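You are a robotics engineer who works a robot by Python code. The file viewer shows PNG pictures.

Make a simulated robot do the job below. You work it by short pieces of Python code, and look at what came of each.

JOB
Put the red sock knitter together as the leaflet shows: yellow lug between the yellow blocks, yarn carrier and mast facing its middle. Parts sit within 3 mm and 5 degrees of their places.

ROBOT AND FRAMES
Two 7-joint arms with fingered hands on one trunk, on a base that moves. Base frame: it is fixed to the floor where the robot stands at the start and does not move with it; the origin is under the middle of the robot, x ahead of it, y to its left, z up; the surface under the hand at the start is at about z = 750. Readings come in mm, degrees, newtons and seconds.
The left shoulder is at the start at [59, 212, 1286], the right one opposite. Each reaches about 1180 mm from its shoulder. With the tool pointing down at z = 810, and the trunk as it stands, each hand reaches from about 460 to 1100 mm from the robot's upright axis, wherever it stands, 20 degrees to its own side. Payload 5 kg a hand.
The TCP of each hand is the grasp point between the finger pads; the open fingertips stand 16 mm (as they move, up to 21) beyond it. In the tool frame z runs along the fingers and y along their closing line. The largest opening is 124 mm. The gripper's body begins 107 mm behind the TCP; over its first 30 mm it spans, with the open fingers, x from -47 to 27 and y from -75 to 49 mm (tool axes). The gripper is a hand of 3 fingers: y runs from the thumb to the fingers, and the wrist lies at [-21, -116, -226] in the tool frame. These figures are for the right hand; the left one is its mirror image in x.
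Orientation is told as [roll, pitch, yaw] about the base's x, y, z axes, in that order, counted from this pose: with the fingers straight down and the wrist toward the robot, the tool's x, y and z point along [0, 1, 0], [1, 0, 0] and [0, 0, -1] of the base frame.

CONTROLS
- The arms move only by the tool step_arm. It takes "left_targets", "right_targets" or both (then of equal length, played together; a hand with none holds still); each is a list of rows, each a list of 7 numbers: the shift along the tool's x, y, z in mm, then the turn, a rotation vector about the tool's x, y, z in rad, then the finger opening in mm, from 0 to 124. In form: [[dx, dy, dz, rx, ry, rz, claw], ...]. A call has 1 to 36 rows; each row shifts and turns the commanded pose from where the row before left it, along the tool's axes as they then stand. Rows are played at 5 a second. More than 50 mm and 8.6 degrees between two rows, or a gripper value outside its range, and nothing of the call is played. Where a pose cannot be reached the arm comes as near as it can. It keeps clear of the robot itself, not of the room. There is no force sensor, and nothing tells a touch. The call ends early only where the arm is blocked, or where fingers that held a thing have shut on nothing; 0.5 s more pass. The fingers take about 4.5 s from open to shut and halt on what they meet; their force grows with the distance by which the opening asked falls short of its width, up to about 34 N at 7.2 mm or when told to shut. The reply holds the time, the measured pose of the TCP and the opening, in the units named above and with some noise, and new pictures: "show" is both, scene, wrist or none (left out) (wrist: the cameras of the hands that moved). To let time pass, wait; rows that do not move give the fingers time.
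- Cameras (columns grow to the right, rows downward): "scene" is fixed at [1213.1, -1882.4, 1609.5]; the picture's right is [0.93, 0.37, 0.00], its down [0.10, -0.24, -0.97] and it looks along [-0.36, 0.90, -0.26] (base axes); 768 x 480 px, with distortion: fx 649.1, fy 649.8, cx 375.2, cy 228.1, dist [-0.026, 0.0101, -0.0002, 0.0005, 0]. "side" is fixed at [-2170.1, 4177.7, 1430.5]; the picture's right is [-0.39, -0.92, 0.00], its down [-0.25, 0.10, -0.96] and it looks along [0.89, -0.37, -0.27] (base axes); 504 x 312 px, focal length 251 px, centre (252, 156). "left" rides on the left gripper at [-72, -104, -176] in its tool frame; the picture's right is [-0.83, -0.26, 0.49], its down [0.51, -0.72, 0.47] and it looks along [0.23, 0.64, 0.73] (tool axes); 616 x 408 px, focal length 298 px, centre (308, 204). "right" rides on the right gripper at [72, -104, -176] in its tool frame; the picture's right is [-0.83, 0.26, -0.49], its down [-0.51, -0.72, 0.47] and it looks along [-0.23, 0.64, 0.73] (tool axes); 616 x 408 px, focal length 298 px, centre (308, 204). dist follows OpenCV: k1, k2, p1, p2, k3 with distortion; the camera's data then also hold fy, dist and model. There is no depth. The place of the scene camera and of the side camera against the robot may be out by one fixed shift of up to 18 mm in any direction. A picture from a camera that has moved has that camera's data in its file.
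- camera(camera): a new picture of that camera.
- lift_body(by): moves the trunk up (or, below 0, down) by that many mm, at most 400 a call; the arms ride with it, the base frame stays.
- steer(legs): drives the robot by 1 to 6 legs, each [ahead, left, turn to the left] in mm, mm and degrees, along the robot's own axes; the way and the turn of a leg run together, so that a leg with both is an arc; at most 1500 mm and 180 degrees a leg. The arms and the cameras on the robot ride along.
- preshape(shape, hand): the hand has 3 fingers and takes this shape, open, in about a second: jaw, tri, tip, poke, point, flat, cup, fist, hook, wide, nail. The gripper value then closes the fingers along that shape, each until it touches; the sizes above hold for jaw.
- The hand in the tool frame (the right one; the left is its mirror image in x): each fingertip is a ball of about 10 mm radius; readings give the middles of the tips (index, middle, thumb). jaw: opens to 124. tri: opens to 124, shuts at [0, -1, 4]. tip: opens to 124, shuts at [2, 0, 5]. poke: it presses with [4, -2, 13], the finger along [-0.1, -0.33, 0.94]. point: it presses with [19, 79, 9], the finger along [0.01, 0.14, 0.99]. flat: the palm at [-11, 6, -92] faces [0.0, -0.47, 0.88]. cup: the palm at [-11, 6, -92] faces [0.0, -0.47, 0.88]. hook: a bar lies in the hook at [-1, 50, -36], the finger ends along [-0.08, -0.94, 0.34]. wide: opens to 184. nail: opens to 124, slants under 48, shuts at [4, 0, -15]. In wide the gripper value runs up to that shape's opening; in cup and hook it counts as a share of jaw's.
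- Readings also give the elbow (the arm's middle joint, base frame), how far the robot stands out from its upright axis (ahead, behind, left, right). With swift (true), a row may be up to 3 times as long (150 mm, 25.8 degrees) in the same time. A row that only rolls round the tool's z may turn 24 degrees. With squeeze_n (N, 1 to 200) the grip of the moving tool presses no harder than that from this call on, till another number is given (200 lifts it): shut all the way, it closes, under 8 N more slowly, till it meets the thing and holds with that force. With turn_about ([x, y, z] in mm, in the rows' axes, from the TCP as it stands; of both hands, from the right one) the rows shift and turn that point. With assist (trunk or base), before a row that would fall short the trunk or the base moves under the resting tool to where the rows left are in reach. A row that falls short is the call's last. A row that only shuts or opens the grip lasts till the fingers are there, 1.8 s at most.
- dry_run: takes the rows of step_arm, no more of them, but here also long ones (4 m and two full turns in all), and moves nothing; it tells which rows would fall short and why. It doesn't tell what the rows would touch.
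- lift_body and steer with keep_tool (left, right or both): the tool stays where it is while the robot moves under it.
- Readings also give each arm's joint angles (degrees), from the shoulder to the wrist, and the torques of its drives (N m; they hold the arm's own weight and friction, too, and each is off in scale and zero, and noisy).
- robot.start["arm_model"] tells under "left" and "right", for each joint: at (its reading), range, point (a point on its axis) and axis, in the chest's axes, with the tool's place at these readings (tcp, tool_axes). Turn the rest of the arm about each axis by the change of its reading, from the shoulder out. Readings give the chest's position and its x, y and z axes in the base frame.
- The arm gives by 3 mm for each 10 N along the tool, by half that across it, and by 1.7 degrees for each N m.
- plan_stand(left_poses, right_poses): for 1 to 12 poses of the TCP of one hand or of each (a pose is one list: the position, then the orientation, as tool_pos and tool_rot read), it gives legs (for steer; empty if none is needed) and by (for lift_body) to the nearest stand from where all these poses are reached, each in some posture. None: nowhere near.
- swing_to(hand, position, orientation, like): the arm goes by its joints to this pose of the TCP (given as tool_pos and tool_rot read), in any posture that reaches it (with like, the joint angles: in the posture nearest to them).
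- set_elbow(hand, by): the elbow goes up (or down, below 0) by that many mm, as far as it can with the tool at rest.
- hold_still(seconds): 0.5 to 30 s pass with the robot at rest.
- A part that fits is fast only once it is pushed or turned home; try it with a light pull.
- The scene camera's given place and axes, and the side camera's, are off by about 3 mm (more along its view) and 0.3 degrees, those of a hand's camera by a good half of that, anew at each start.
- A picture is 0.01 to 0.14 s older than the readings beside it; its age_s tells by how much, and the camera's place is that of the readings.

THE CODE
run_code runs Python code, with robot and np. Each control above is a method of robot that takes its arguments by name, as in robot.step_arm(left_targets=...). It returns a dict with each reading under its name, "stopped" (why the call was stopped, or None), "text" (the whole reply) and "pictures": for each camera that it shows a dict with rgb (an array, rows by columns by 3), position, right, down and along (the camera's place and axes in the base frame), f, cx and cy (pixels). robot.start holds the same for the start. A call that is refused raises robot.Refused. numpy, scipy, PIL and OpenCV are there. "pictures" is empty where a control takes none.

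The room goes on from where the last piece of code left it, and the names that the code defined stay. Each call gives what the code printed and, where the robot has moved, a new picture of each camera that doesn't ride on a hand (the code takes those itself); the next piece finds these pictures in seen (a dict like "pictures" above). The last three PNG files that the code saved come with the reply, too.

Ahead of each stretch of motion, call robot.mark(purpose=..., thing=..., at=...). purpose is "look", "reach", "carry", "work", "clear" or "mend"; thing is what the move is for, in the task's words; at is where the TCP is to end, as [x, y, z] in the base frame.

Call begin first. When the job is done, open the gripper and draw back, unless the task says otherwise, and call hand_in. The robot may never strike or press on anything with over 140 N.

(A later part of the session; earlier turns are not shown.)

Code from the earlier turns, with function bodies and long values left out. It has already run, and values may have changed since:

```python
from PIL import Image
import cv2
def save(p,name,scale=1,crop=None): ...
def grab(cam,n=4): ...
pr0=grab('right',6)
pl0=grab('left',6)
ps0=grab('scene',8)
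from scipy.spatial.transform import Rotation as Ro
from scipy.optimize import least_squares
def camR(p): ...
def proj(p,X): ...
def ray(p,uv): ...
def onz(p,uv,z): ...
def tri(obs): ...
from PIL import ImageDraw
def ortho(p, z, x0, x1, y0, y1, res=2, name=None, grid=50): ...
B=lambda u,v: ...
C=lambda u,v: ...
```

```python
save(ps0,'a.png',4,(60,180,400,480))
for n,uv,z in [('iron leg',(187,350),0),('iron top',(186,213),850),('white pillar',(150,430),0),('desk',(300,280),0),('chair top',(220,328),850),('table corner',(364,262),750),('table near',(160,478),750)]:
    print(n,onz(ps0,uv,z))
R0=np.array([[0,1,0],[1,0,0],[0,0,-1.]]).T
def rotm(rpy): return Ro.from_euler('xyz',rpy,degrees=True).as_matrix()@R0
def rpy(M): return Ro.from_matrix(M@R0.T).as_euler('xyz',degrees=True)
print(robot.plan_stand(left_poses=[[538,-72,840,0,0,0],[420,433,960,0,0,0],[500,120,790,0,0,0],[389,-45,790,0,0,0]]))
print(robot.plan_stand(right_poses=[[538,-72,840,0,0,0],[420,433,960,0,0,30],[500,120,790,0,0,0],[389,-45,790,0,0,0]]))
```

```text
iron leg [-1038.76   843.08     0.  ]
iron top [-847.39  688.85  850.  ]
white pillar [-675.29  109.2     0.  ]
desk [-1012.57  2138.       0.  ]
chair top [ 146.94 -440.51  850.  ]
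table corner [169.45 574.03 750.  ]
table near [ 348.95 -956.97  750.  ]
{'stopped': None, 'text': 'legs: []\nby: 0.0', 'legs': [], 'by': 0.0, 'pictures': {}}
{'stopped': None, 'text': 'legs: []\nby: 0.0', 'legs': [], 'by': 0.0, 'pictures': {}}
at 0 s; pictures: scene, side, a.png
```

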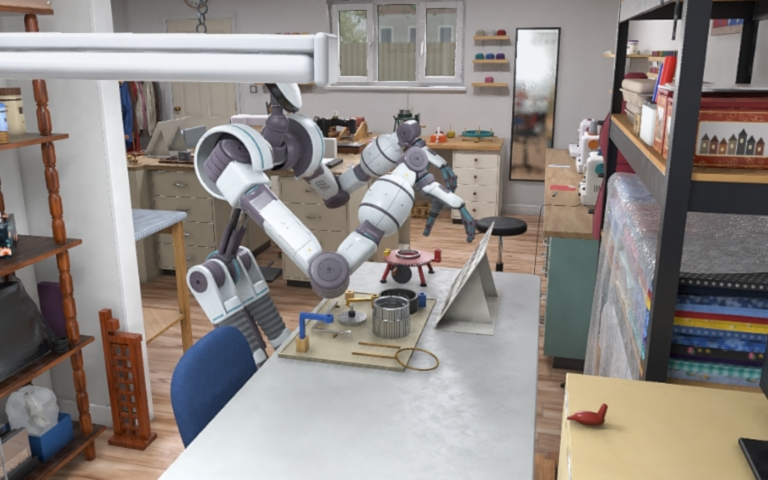

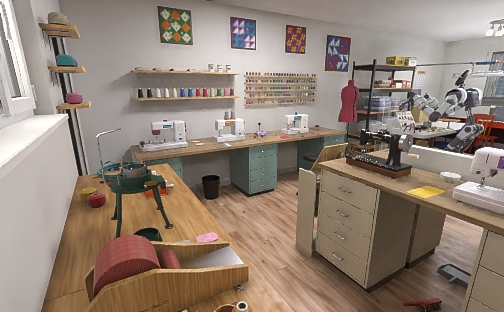

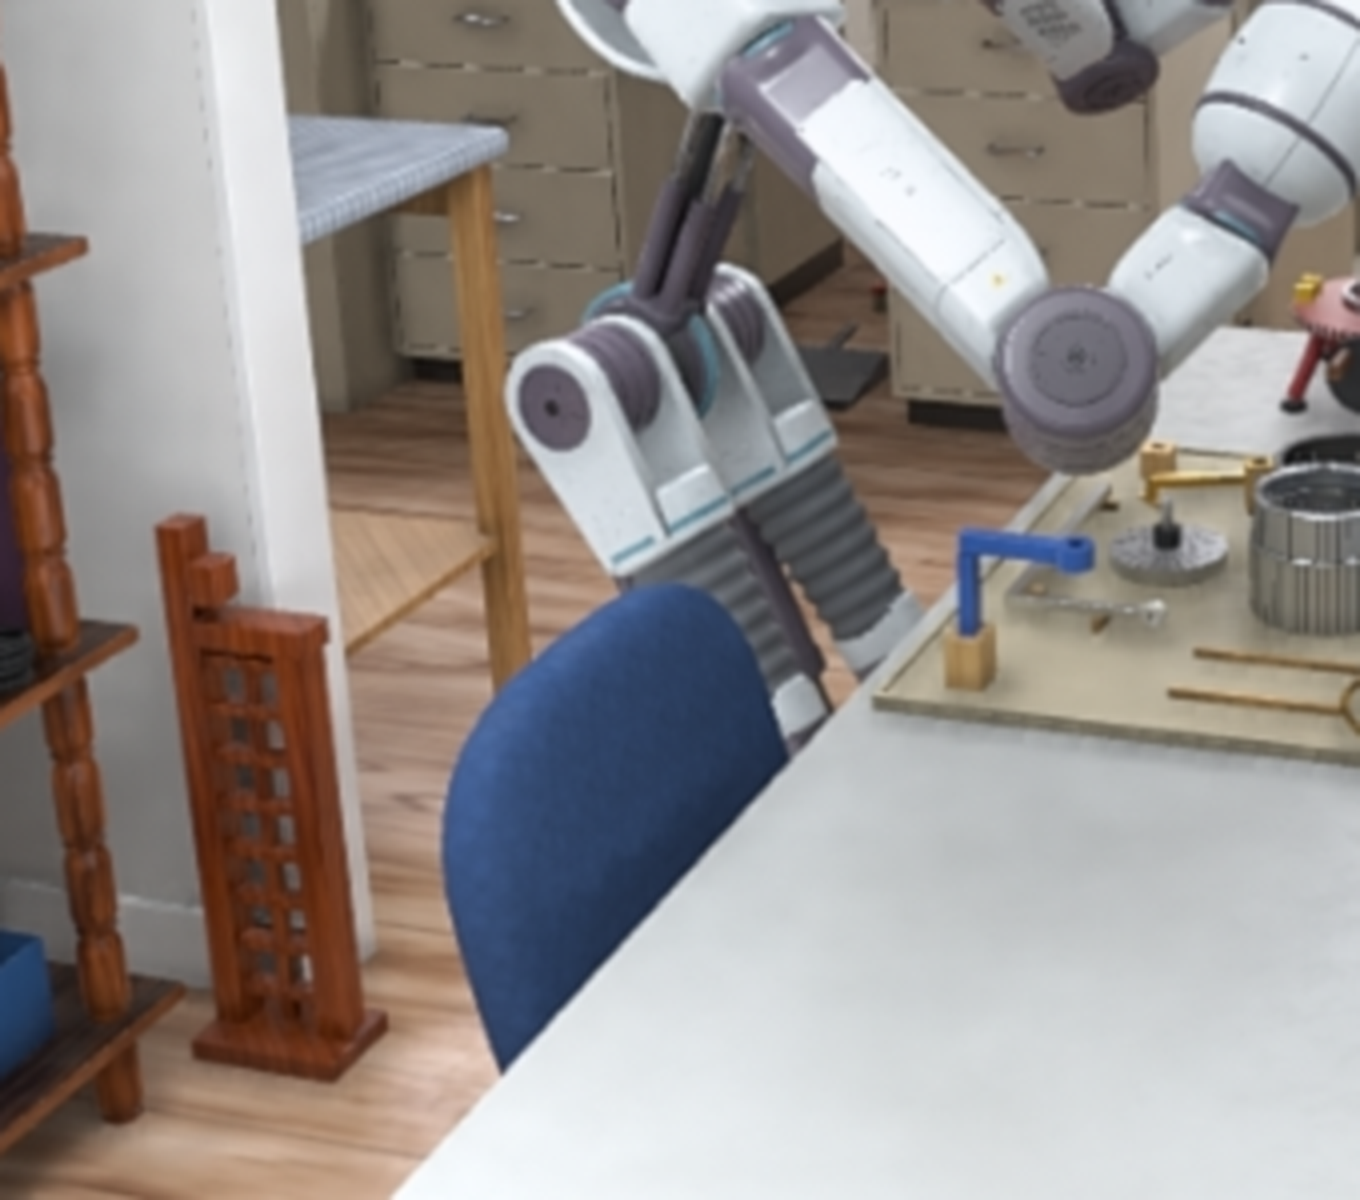

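```python
AM=robot.start['arm_model']
def fk(hand,q,st):
    m=AM[hand]; M=np.eye(3); t=np.zeros(3); pts=[]; axs=[]
    for i in range(7):
        a=np.array(m['axis'][i]); a=a/np.linalg.norm(a); p=np.array(m['point'][i])
        pts.append(M@p+t); axs.append(M@a)
        th=np.radians(q[i]-m['at'][i]); K=np.array([[0,-a[2],a[1]],[a[2],0,-a[0]],[-a[1],a[0],0]])
        Ri=np.eye(3)+np.sin(th)*K+(1-np.cos(th))*K@K
        t=t+M@(p-Ri@p); M=M@Ri
    Cc=np.array(st['chest axes']).T; c=np.array(st['chest position'])
    return Cc@(M@np.array(m['tcp'])+t)+c, Cc@M@np.array(m['tool_axes']).T, np.array(pts)@Cc.T+c, np.array(axs)@Cc.T
def ik(hand,pos,M,st,q0,it=60):
    rg=np.array(AM[hand]['range']); q=np.array(q0,float)
    for k in range(it):
        p,Mq,pts,axs=fk(hand,q,st)
        e=np.r_[(pos-p)/300,Ro.from_matrix(M@Mq.T).as_rotvec()]
        if np.linalg.norm(e)<1e-3: break
        J=np.vstack([np.cross(axs,p-pts).T/300,axs.T])
        dq=J.T@np.linalg.solve(J@J.T+1e-3*np.eye(6),e)
        dq*=min(1,0.4/np.abs(dq).max())
        q=np.clip(q+np.degrees(dq),rg[:,0],rg[:,1])
    return q,np.linalg.norm(e),pts
def margin(hand,q):
    rg=np.array(AM[hand]['range']); return np.minimum(q-rg[:,0],rg[:,1]-q).min()
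rng=np.random.default_rng(0)
def best(hand,pos,M,st,n=14,zmin=1000):
    rg=np.array(AM[hand]['range']); out=[]
    for i in range(n):
        q0=np.array([50,50,0,90,0,-50,0])+rng.normal(size=7)*[25,25,40,15,60,20,60]
        q,e,pts=ik(hand,np.array(pos,float),M,st,np.clip(q0,rg[:,0],rg[:,1]),30)
        if e<2e-3 and pts[3][2]>zmin and q[5]<0: out.append((margin(hand,q),q,pts[3]))
    return max(out,key=lambda a:a[0]) if out else None
st=robot.start
print(fk('right',st['right_joint angles'],st)[:3])
def axesM(x=None,y=None,z=None):
    if x is None: x=np.cross(y,z)
    if y is None: y=np.cross(z,x)
    if z is None: z=np.cross(x,y)
    return np.array([x,y,z],float).T
P={'cyl':([538,-72,830],rotm([0,0,0])),'mach0':([420,433,930],rotm([0,0,7])),'mach50':([420,433,880],rotm([0,0,50])),'machhi':([420,433,1050],rotm([0,0,7])),'cam97':([500,125,790],rotm([0,0,97])),
'ring':([680,-238,770],rotm([0,0,0])),'dial':([389,-45,790],rotm([0,0,0])),'blue-83':([370,-300,860],rotm([0,0,-83])),'blue97':([370,-300,860],rotm([0,0,97])),'mach187':([420,380,980],rotm([0,0,187])),
'mast7':([300,-60,775],rotm([0,0,7])),'mast187':([300,-60,775],rotm([0,0,187])),'mastinA':([536,447,1000],axesM(x=[0,0,1],y=[1,0,0])),'mastinB':([536,447,1000],axesM(x=[0,0,-1],y=[-1,0,0]))}
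import time
t0=time.time()
for sh in [(0,0),(-200,100)]:
    s2=dict(st); s2['chest position']=np.array(st['chest position'])+[sh[0],sh[1],0]
    print('stand',sh)
    for k,(p,M) in P.items():
        for h in ['right','left']:
            b=best(h,p,M,s2); print('  ',k,h,None if b is None else (round(b[0]),b[1].round(),b[2].round()))
print(time.time()-t0)
print(robot.dry_run(right_targets=[[-110,-150,100,0,0,0,124],[0,0,120,0,0,0,124]]))
```

```text
(array([ 692.16,   41.29, 1055.93]), array([[-0.,  1.,  0.],
       [ 1.,  0., -0.],
       [-0.,  0., -1.]]), array([[  59.34, -128.1 , 1285.76],
       [  59.34, -211.8 , 1285.76],
       [ 165.1 , -240.92, 1193.26],
       [ 433.12, -285.17,  994.11],
       [ 501.12, -185.7 , 1076.05],
       [ 576.18,   20.2 , 1281.4 ],
       [ 609.38,   20.16, 1237.45]]))
stand (0, 0)
   cyl right None
   cyl left None
   mach0 right None
   mach0 left (1, array([ 129.,  110., -126.,  143.,   40.,  -57.,   54.]), array([ -69.,  670., 1228.]))
   mach50 right (13, array([ 75., -10., -85., 100.,  25., -83.,  51.]), array([ 430.,  -95., 1005.]))
   mach50 left (0, array([  -3.,   52.,   10.,  144.,   16., -100.,   78.]), array([ -35.,  591., 1008.]))
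   machhi right None
   machhi left None
   cam97 right (35, array([ 73.,  28., -78., 109.,  69., -59., -25.]), array([ 399., -409., 1011.]))
   cam97 left None
   ring right (34, array([ 67.,  55., -70., 110.,  27., -61.,  64.]), array([ 278., -586., 1080.]))
   ring left None
   dial right None
   dial left None
   blue-83 right None
   blue-83 left None
   blue97 right (13, array([ 46.,  87., -52., 131., 105., -51., -69.]), array([  99., -688., 1248.]))
   blue97 left (0, array([  96.,  -21., -103.,   85.,   92., -115., -151.]), array([ 473.,    6., 1156.]))
   mach187 right (4, array([  96.,  -19.,  -82.,   71.,  107., -101.,  -93.]), array([ 482.,  -23., 1160.]))
   mach187 left (8, array([  95.,   76.,  -81.,  122.,  112., -107., -123.]), array([ 207.,  666., 1244.]))
   mast7 right None
   mast7 left None
   mast187 right (17, array([ 69.,  36., -85., 125.,  86., -98., -97.]), array([ 357., -464., 1007.]))
   mast187 left None
   mastinA right (2, array([  85.,    4., -103.,  101.,  -37.,  -49., -170.]), array([ 481., -210., 1056.]))
   mastinA left None
   mastinB right None
   mastinB left None
stand (-200, 100)
   cyl right (37, array([ 62.,  42., -52., 107.,  27., -74.,  52.]), array([ 115., -410., 1010.]))
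   cyl left None
   mach0 right (15, array([  78.,   -7.,  -71.,   92.,   16., -100.,   69.]), array([ 251.,  -21., 1024.]))
   mach0 left (18, array([ 64.,  72., -53., 126.,  41., -71.,  63.]), array([  -7.,  757., 1165.]))
   mach50 right (26, array([ 82.,   3., -78.,  92.,  39., -69.,  35.]), array([ 277., -101., 1049.]))
   mach50 left (10, array([  57.,   56.,  -47.,  123.,   25., -105.,   96.]), array([  42.,  692., 1057.]))
   machhi right (19, array([110.,  -4., -89.,  94.,  51., -92.,  90.]), array([ 334.,  -45., 1267.]))
   machhi left (15, array([ 61.,  67., -31., 129.,  50., -87.,  54.]), array([   9.,  745., 1143.]))
   cam97 right (51, array([ 79.,  28., -72.,  83.,  90., -63., -54.]), array([ 231., -307., 1054.]))
   cam97 left None
   ring right (64, array([ 72.,  43., -58.,  74.,  43., -51.,  33.]), array([ 154., -415., 1059.]))
   ring left None
   dial right None
   dial left None
   blue-83 right None
   blue-83 left None
   blue97 right (38, array([ 55.,  69., -42.,  99., 108., -77., -80.]), array([ -14., -549., 1134.]))
   blue97 left None
   mach187 right (10, array([ 107.,  -13.,  -92.,   52.,  118., -105., -119.]), array([ 315.,   30., 1238.]))
   mach187 left (3, array([ -40.,  144.,   36.,   93.,  140.,  -84., -144.]), array([ 226.,  578., 1444.]))
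   mast7 right None
   mast7 left None
   mast187 right (0, array([  66.,   38.,  -64.,  103.,   85., -115., -123.]), array([ 145., -378., 1007.]))
   mast187 left (29, array([ 101.,    6., -110.,   84.,  119.,  -73., -105.]), array([ 326.,  330., 1175.]))
   mastinA right (1, array([  78.,   13.,  -82.,   86.,  -42.,  -19., -171.]), array([ 252., -186., 1020.]))
   mastinA left (5, array([  68.,   37.,  -64.,  104.,  -35., -110.,   -3.]), array([ 155.,  577., 1017.]))
   mastinB right (13, array([ 107.,  -10., -134.,   35., -145.,  -89.,  152.]), array([ 321.,   -3., 1212.]))
   mastinB left None
3.4203875064849854
{'stopped': None, 'text': 'every row is in reach\nright fingertips at the last pose, as now bent (base frame): [[613.0, -59.0, 832.0], [614.0, -84.0, 831.0], [470.0, -68.0, 834.0]]', 'every row is in reach': '', 'right fingertips at the last pose, as now bent (base frame)': [[613.0, -59.0, 832.0], [614.0, -84.0, 831.0], [470.0, -68.0, 834.0]], 'pictures': {}}
at 0 s; pictures: scene, side
```

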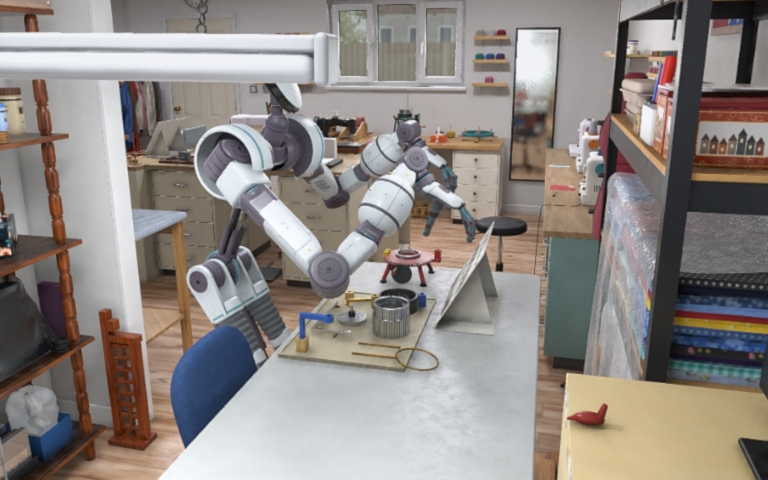

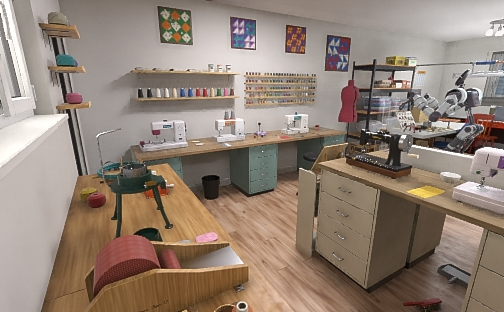

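```python
def sweep(hand,pos,M,st,qs=None,n=6):
    rg=np.array(AM[hand]['range']); pos=np.array(pos,float); sols=[]
    seeds=[qs] if qs is not None else [np.array([50,50,-30,90,30,-50,0])+rng.normal(size=7)*[25,25,40,15,70,30,70] for i in range(n)]
    for q0 in seeds:
        q,e,pts=ik(hand,pos,M,st,np.clip(q0,rg[:,0],rg[:,1]),40)
        if e>2e-3: continue
        if sols and min(np.abs(s[1]-q).max() for s in sols)<10: continue
        sols.append((margin(hand,q),q,pts[3]))
        for sg in (1,-1):
            qq=q.copy(); prev=None
            for k in range(25):
                p,Mq,pts,axs=fk(hand,qq,st); J=np.vstack([np.cross(axs,p-pts).T/300,axs.T]); nv=np.linalg.svd(J)[2][-1]
                if prev is None: nv=nv*sg
                elif nv@prev<0: nv=-nv
                prev=nv; qn=qq+nv*12
                if margin(hand,qn)<0: break
                qq,e,pts=ik(hand,pos,M,st,qn,6)
                if e>2e-3: break
                sols.append((margin(hand,qq),qq,pts[3]))
    return sols
def best(hand,pos,M,st,zmin=960,n=6):
    s=[a for a in sweep(hand,pos,M,st,n=n) if a[2][2]>zmin]
    return max(s,key=lambda a:a[0]) if s else None
def stand(x,y,h,dz=0):
    s2={}; Rz=Ro.from_euler('z',h,degrees=True).as_matrix()
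    s2['chest position']=Rz@np.array(robot.start['chest position'])+[x,y,dz]; s2['chest axes']=np.array(robot.start['chest axes'])@Rz.T
    return s2
P={'cyl':([538,-72,830],rotm([0,0,50])),'mach7':([420,433,880],rotm([0,0,7])),'mach50':([420,433,930],rotm([0,0,50])),'mach97':([420,433,1050],rotm([0,0,97])),'cam97':([500,125,790],rotm([0,0,97])),'cam140':([500,125,790],rotm([0,0,140])),
'dial':([389,-45,790],rotm([0,0,60])),'blue97':([370,-300,860],rotm([0,0,97])),'mach187':([420,380,980],rotm([0,0,187])),'blue7':([341,-306,860],rotm([0,0,7])),
'mast7':([300,-60,775],rotm([0,0,7])),'mast187':([300,-60,775],rotm([0,0,187])),'mastinA':([536,447,1000],axesM(x=[0,0,1],y=[.993,.122,0])),'mastinB':([536,447,1000],axesM(x=[0,0,-1],y=[-.993,-.122,0]))}
print(list(P))
for sh in [(0,0,0),(-200,150,0),(-220,250,7),(-220,150,20),(-220,350,0),(-100,250,7)]:
    s2=stand(*sh); o=[]
    for k,(p,M) in P.items():
        b=best('right',p,M,s2); o.append(None if b is None else round(b[0]))
    print(sh,o)
```

```text
['cyl', 'mach7', 'mach50', 'mach97', 'cam97', 'cam140', 'dial', 'blue97', 'mach187', 'blue7', 'mast7', 'mast187', 'mastinA', 'mastinB']
(0, 0, 0) [18, None, 13, 16, 35, 44, 6, 13, None, None, None, 19, 22, 21]
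(-200, 150, 0) [48, 25, 33, 33, 57, 38, 31, 48, 16, 21, 11, 31, 42, 11]
(-220, 250, 7) [52, 35, 34, 45, 57, 38, 35, 42, 25, 31, 14, 29, 50, 19]
(-220, 150, 20) [42, 34, 35, 44, 51, 42, 25, 46, 26, 19, 7, 32, 47, 29]
(-220, 350, 0) [63, 30, 32, 43, 54, 35, 44, 32, 25, 44, 22, 22, 51, 7]
(-100, 250, 7) [34, 22, 19, 27, 38, 44, 20, 45, 32, 21, 3, 23, 33, 38]
at 0 s; pictures: none, as the robot has not moved
```

```python
print('leaflet top-left',tri([(ps0,(493.6,222)),(pl0,(755/2,97/2))]))
print('tripod',onz(pl0,(575/2,475/2),100))
robot.mark(purpose='reach',thing='needle cylinder',at=[538,-72,850])
r=robot.steer(legs=[[-205,260,7]])
print(r['text'])
pr1=grab('right'); pl1=grab('left')
save(pr1,'a.png',2); save(pl1,'b.png',2)
```

```text
leaflet top-left (array([ 753.12,  417.96, 1020.98]), [[0.08, -0.09], [0.24, 0.22]])
tripod [1269.81 1041.84  100.  ]
t: 3.0
left_tool_pos: [190.1, 876.0, 1081.8]
left_tool_rot: [0.0, 0.1, 6.8]
left_width: 123.5
left_shape: jaw
left_fingertips: [[-9.2, 70.6, 3.6], [16.4, 71.3, 5.5], [-0.6, -72.1, 1.7]]
left_joint angles: [8.3, 54.5, 46.4, 124.0, 66.6, -93.5, 6.1]
left_joint torques: [8.67, 28.96, 15.07, 4.08, -0.01, 1.34, 0.23]
left_elbow: [-272.6, 858.7, 1033.4]
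right_tool_pos: [464.4, 367.1, 1055.7]
right_tool_rot: [0.1, 0.1, 6.9]
right_width: 123.6
right_shape: jaw
right_fingertips: [[8.9, 71.3, 3.8], [-15.9, 71.6, 4.8], [0.5, -72.1, 1.5]]
right_joint angles: [71.6, 11.7, -42.3, 113.3, 18.0, -113.3, 48.2]
right_joint torques: [51.86, -4.89, 8.62, 12.06, -0.68, 0.96, 0.14]
right_elbow: [245.0, 12.4, 996.2]
trunk travel left (down, up): [-476.0, 87.0]
robot x, y, heading: [-217.6, 243.5, 6.8]
stands out: [789.0, 260.0, 701.0, 369.0]
chest position: [-175.6, 246.9, 1293.3]
chest axes: [[0.915, 0.11, -0.3881], [-0.119, 0.9929, 0.0008], [0.3854, 0.0455, 0.9216]]
at 3 s; pictures: scene, side, a.png, b.png
```

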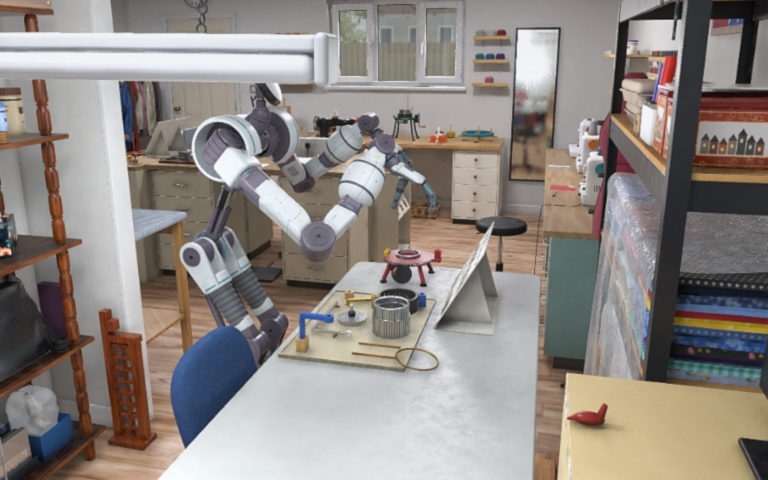

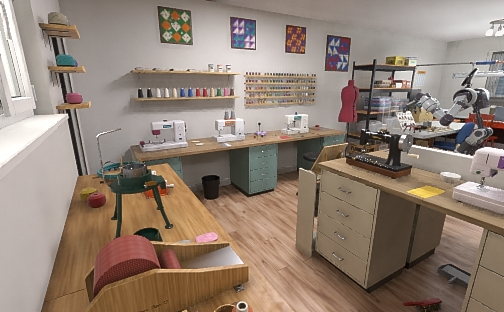

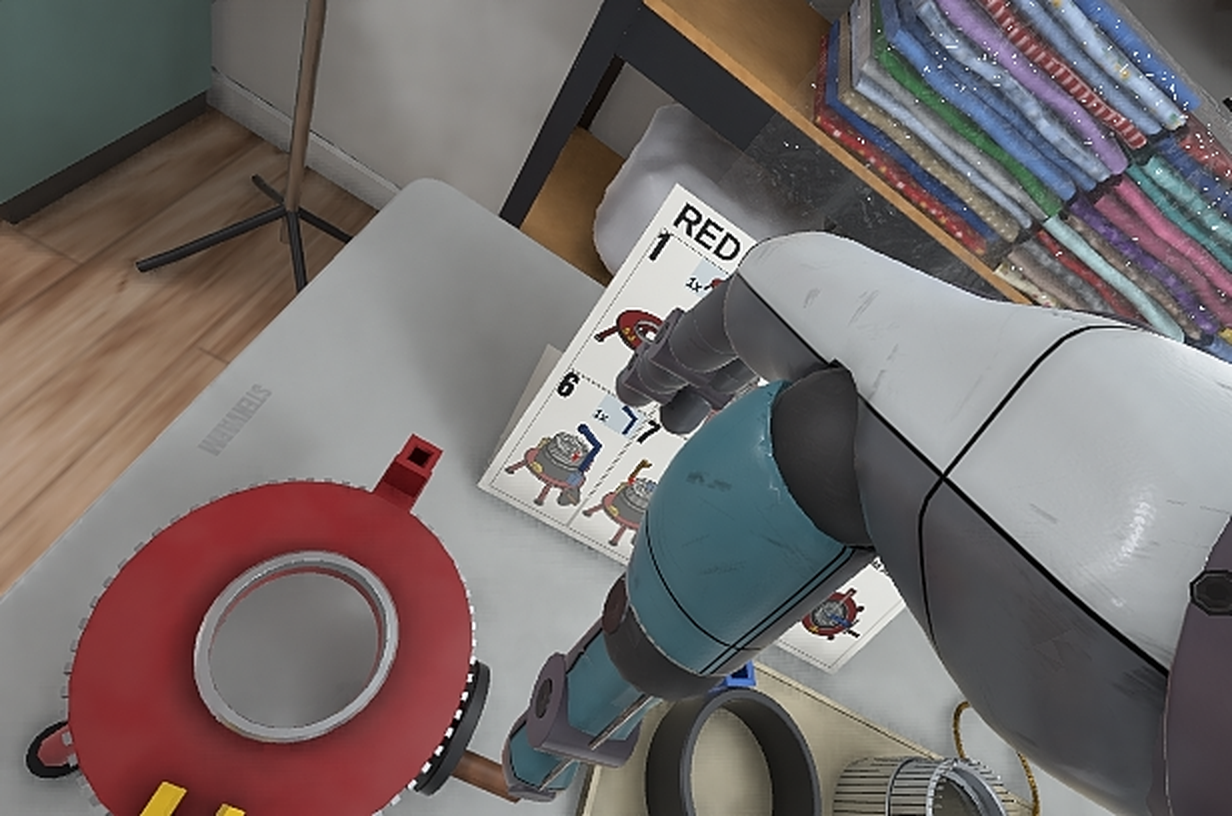

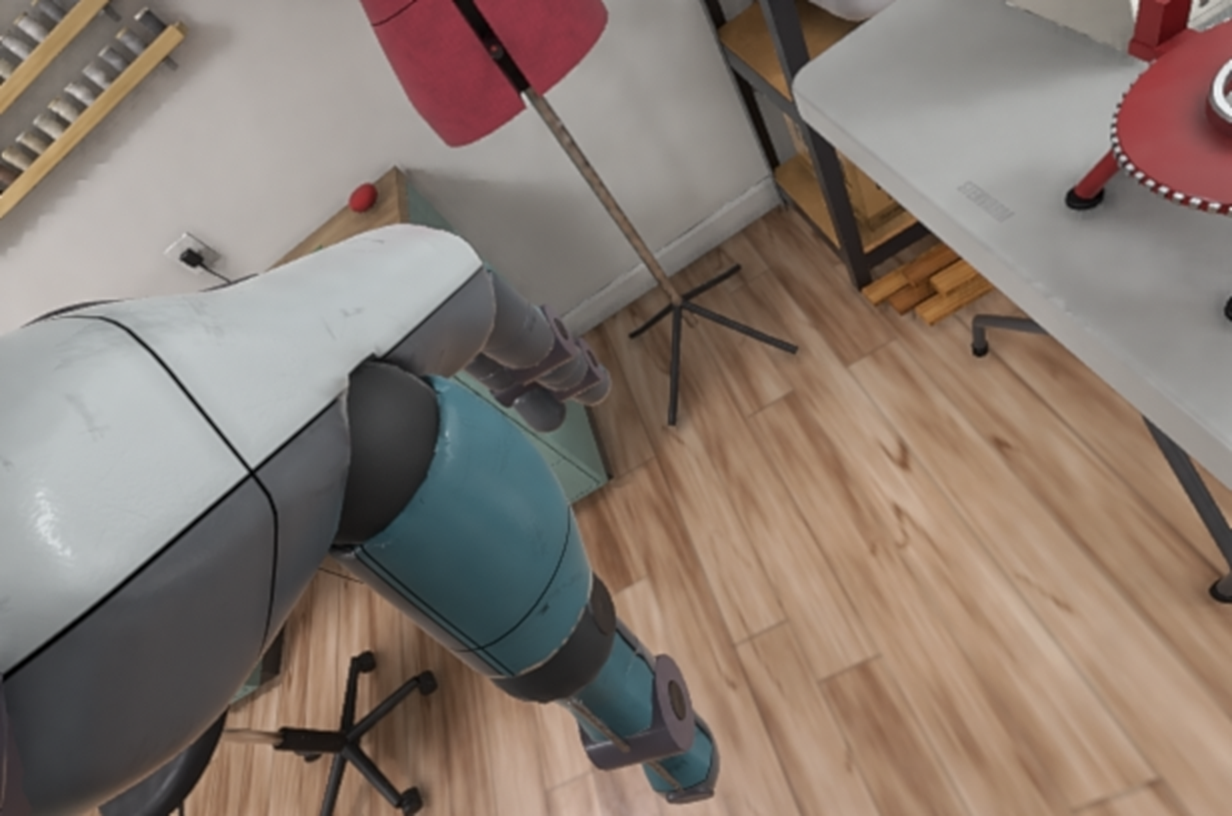

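```python
st=r
qs=[robot.camera(camera='right') for i in range(4)]
print(qs[0].keys())
for q in qs: print(q['pictures']['right']['position'],q['pictures']['right']['along']*100)
print(np.abs(qs[0]['pictures']['right']['rgb'].astype(float)-qs[1]['pictures']['right']['rgb']).mean())
def view(p,crop,scale,name=None,curves=(),pts=(),ticks=10,gamma=1):
    rgb=p['rgb'] if gamma==1 else (255*(p['rgb']/255.)**gamma).astype(np.uint8)
    im=Image.fromarray(rgb).crop(crop); im=im.resize((int(im.width*scale),int(im.height*scale)),Image.BICUBIC)
    d=ImageDraw.Draw(im,'RGBA'); o=np.array(crop[:2])
    if ticks:
        for u in range(-(-crop[0]//ticks)*ticks,crop[2],ticks):
            c=(u-crop[0])*scale; d.line([(c,0),(c,6)],fill=(255,0,255,255)); d.text((c+2,5),str(u),fill=(255,0,255,255))
        for v in range(-(-crop[1]//ticks)*ticks,crop[3],ticks):
            c=(v-crop[1])*scale; d.line([(0,c),(6,c)],fill=(255,0,255,255)); d.text((8,c-4),str(v),fill=(255,0,255,255))
    cols=[(0,255,0,200),(0,255,255,200),(255,255,0,200),(255,0,255,200)]
    for i,cv in enumerate(curves):
        uv=(proj(p,cv)-o)*scale; d.line([tuple(a) for a in uv],fill=cols[0],width=1)
    for X in pts:
        X=np.array(X,float); uv=((proj(p,X) if len(X)==3 else X)-o)*scale; d.ellipse([uv[0]-2,uv[1]-2,uv[0]+2,uv[1]+2],fill=(255,0,255,255))
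    if name: im.save(name)
    return im
def circ(c,r,n=90,M=np.eye(3),a0=0,a1=360):
    a=np.radians(np.linspace(a0,a1,n+1)); return np.array(c,float)+np.stack([r*np.cos(a),r*np.sin(a),0*a],-1)@M.T
view(pr1,(20,205,260,408),6,'a.png'); view(pl0,(430,205,616,408),6,'b.png'); view(pr1,(280,315,540,408),6,'c.png')
```

```text
dict_keys(['stopped', 'text', 'taken', 'pictures'])
[ 351.6  426.3 1231.4] [ 66.29 -15.49 -73.25]
[ 351.6  426.3 1231.4] [ 66.29 -15.49 -73.25]
[ 351.6  426.3 1231.4] [ 66.29 -15.49 -73.25]
[ 351.6  426.3 1231.4] [ 66.29 -15.49 -73.25]
6.448973718275189
at 3 s; pictures: a.png, b.png, c.png
```

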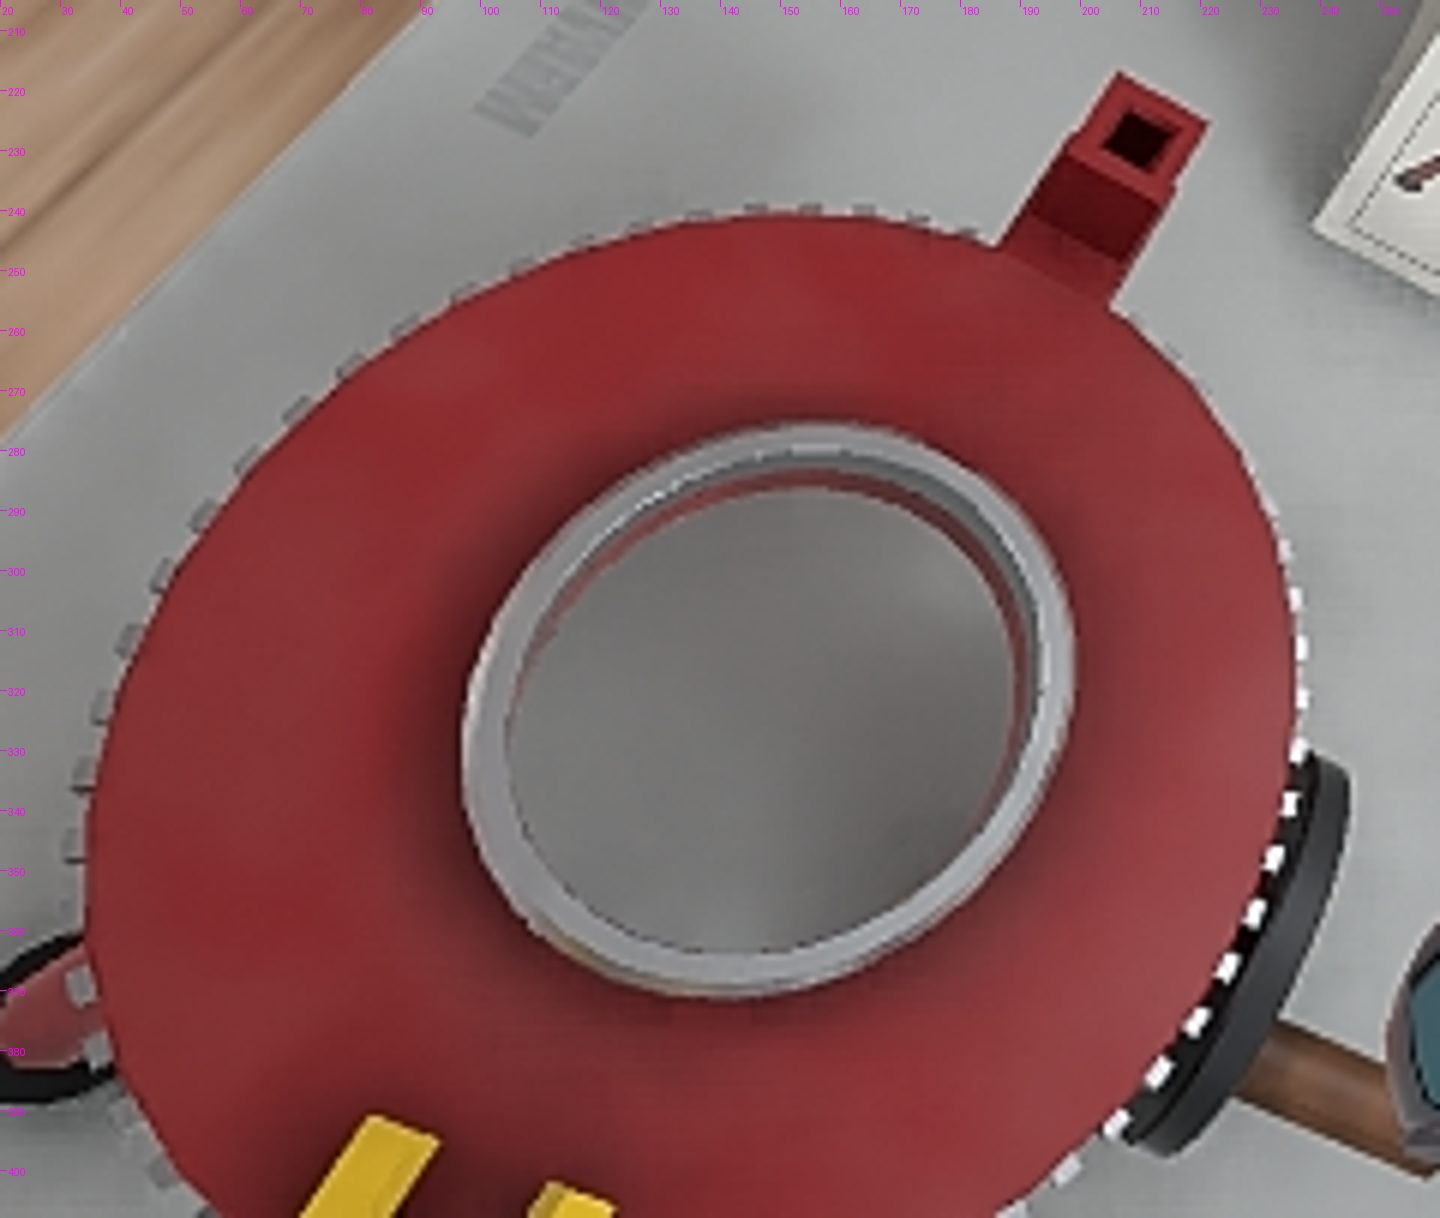

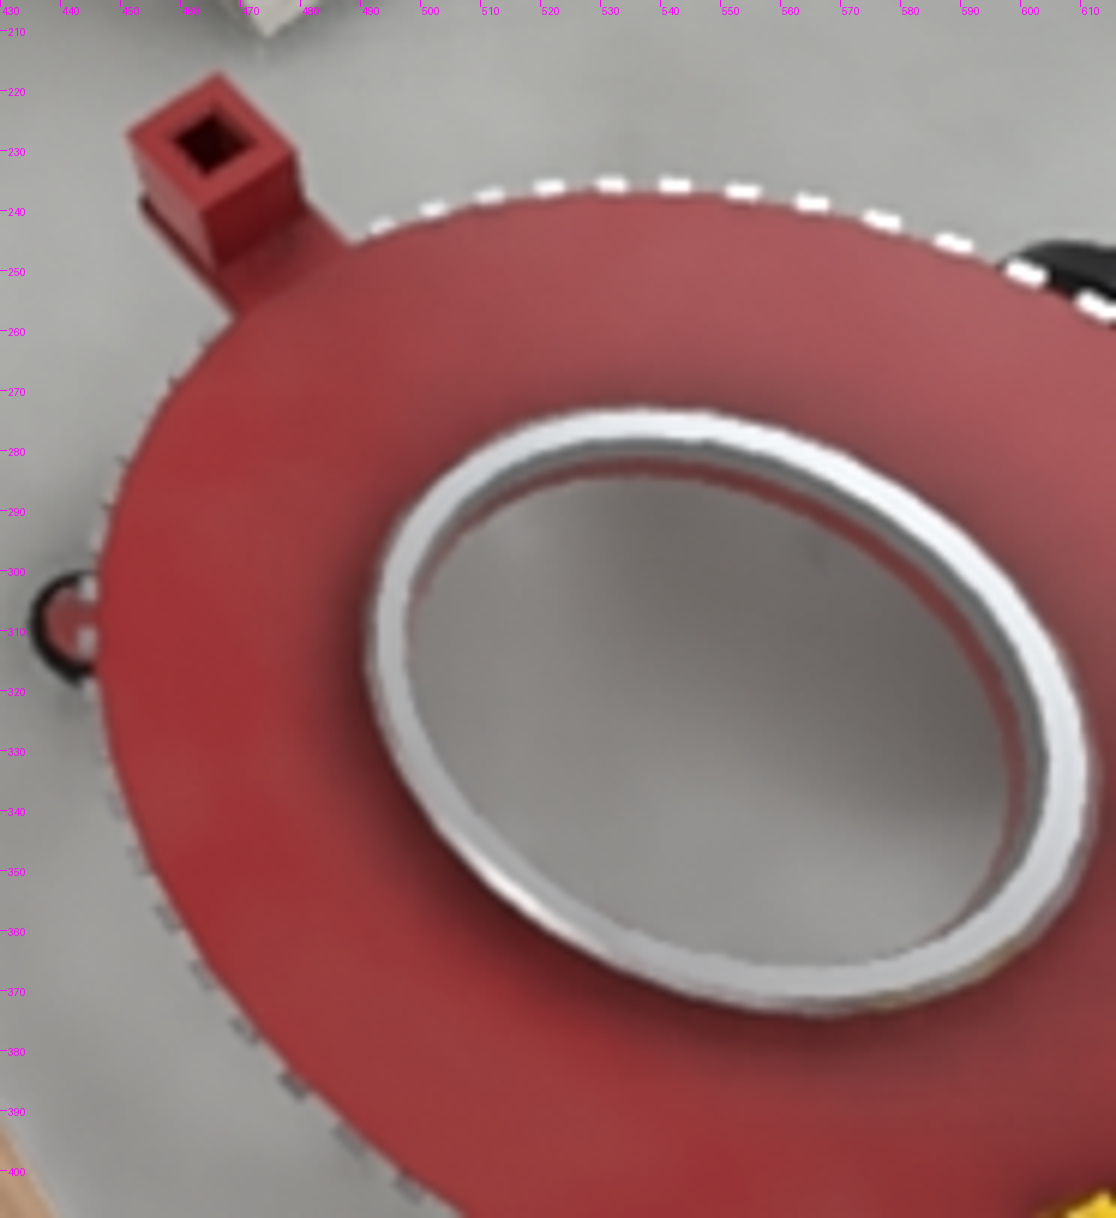

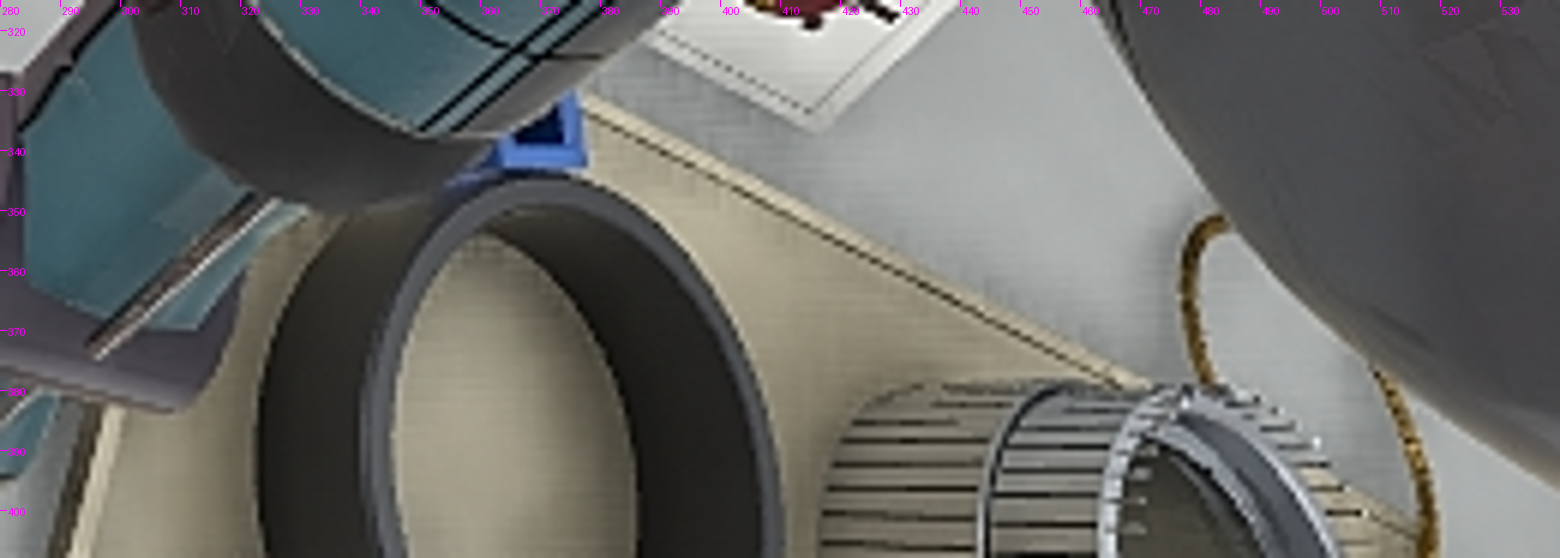

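```python
def px(crop,scale): return lambda u,v:(crop[0]+u/scale,crop[1]+v/scale)
a=px((20,205),6); b=px((430,205),6)
sock=[(a(1119,71),b(126,133)),(a(1209,122),b(218,72)),(a(1163,202),b(297,151)),(a(1068,150),b(201,211))]
for u,v in sock: print(tri([(pr1,u),(pl0,v)]))
print(tri([(pr1,a(1139,141)),(pl0,b(212,142)),(ps0,C(1075,108))]))
print('leaflet tl',tri([(pr1,(678/2,184/2)),(pl0,(755/2,97/2))]))
print('leaflet bl',tri([(pr1,a(1311,228)),(pl0,b(268,38))]))
print('leaflet br',tri([(pr1,(280+820/6,315+133/6)),(pr0,(130+712/7,160+1447/7))]))
from scipy.ndimage import map_coordinates, gaussian_filter
def chan(p,kind='gray',sig=0.6):
    I=p['rgb'].astype(float)
    G={'gray':I.mean(2),'red':I[...,0]-I[...,1],'green':I[...,1],'blue':I[...,2]-I[...,0],'yellow':(I[...,0]+I[...,1])/2-I[...,2],'b':I[...,2]}[kind]
    return gaussian_filter(G,sig) if sig else G
def edges(p,curve,kind='gray',sign=0,w=3,thr=4,centre=None,sig=0.6):
    G=chan(p,kind,sig); uv=proj(p,curve); t=np.gradient(uv,axis=0); n=np.stack([t[:,1],-t[:,0]],-1); n/=np.linalg.norm(n,axis=1,keepdims=True)
    if centre is not None:
        n*=np.sign(((uv-proj(p,centre))*n).sum(1))[:,None]
    s=np.arange(-w,w+.01,.1); out=[]
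    for q,m in zip(uv,n):
        if not(w<q[0]<G.shape[1]-w and w<q[1]<G.shape[0]-w): continue
        Q=q+s[:,None]*m-0.5; x0=np.maximum(np.floor(Q.min(0)).astype(int)-5,0); x1=np.ceil(Q.max(0)).astype(int)+6
        g=np.gradient(map_coordinates(G[x0[1]:x1[1],x0[0]:x1[0]],[Q[:,1]-x0[1],Q[:,0]-x0[0]],order=3,mode='nearest'),.1); g=np.abs(g) if sign==0 else g*sign
        k=g.argmax()
        if 0<k<len(s)-1 and g[k]>thr: out.append(q+s[k]*m)
    return np.array(out)
def fitcirc(P,r=None):
    P=np.asarray(P)[:,:2]; A=np.c_[2*P,np.ones(len(P))]; s=np.linalg.lstsq(A,(P**2).sum(1),rcond=None)[0]; x0=[s[0],s[1],np.sqrt(s[2]+s[0]**2+s[1]**2)]
    f=lambda x:np.linalg.norm(P-x[:2],axis=1)-(x[2] if r is None else r)
    o=least_squares(f,x0,loss='cauchy',f_scale=.3); return o.x,np.median(np.abs(o.fun)).round(2),len(P)
def circle_in(p,c,r,kind='gray',sign=0,w=3,a0=0,a1=360,fixr=False,thr=4,it=2):
    c=np.array(c,float)
    for i in range(it):
        e=edges(p,circ(c,r,120,a0=a0,a1=a1),kind,sign,w if i==0 else min(w,2),thr,centre=c); x,res,n=fitcirc(onz(p,e,c[2]),r if fixr else None); c[:2]=x[:2]
        if not fixr: r=x[2]
    return c,round(r,2),res,n
for z in (840,846,852):
    for p in (pr1,pl0): print(z,'plate',circle_in(p,[420,433,z],100,'red',-1,6))
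for z in (850,856):
    for p in (pr1,pl0): print(z,'collar',circle_in(p,[420,433,z],50,'red',1,5))
```

```text
(array([548.36, 460.18, 880.16]), [[0.79, -0.48], [0.17, 0.9]])
(array([550.29, 438.56, 881.03]), [[0.92, -0.58], [0.21, 1.08]])
(array([528.28, 436.07, 881.07]), [[0.6, -0.37], [0.14, 0.7]])
(array([525.85, 457.6 , 881.63]), [[0.7, -0.43], [0.16, 0.79]])
(array([536.03, 447.53, 882.08]), [[0.63, -0.24], [1.16, 1.49], [0.39, -0.13]])
leaflet tl (array([ 752.22,  418.84, 1019.92]), [[1.17, -0.76], [0.19, 1.58]])
leaflet bl (array([606.87, 401.54, 763.68]), [[0.67, -0.44], [0.16, 0.82]])
leaflet br (array([663.55, -14.05, 755.9 ]), [[-0.09, -0.25], [0.07, 0.38]])
840 plate (array([422.81, 436.25, 840.  ]), np.float64(96.86), np.float64(0.13), 90)
840 plate (array([424.16, 434.28, 840.  ]), np.float64(97.5), np.float64(0.11), 61)
846 plate (array([421.73, 436.09, 846.  ]), np.float64(95.38), np.float64(0.13), 90)
846 plate (array([423.47, 435.31, 846.  ]), np.float64(96.11), np.float64(0.11), 61)
852 plate (array([420.65, 435.95, 852.  ]), np.float64(93.9), np.float64(0.14), 90)
852 plate (array([422.8 , 436.38, 852.  ]), np.float64(94.7), np.float64(0.12), 61)
850 collar (array([423.12, 436.41, 850.  ]), np.float64(49.26), np.float64(0.11), 121)
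850 collar (array([424.37, 434.48, 850.  ]), np.float64(49.82), np.float64(0.24), 121)
856 collar (array([421.99, 436.24, 856.  ]), np.float64(48.49), np.float64(0.11), 121)
856 collar (array([423.67, 435.55, 856.  ]), np.float64(49.08), np.float64(0.21), 120)
at 3 s; pictures: none, as the robot has not moved
```

```python
ps1=grab('scene',8)
T=lambda s,h,v: np.array(s[h+'_tool_pos'])+np.array(v)@rotm(s[h+'_tool_rot']).T
view(ps0,(385,115,500,250),9,'a.png',pts=list(T(robot.start,'right',robot.start['right_fingertips']))+[T(robot.start,'right',[0,0,z]) for z in (0,-20,-40,-60,-80,-100)])
view(ps1,(300,275,400,345),14,'b.png')
```

```text
at 3 s; pictures: a.png, b.png
```

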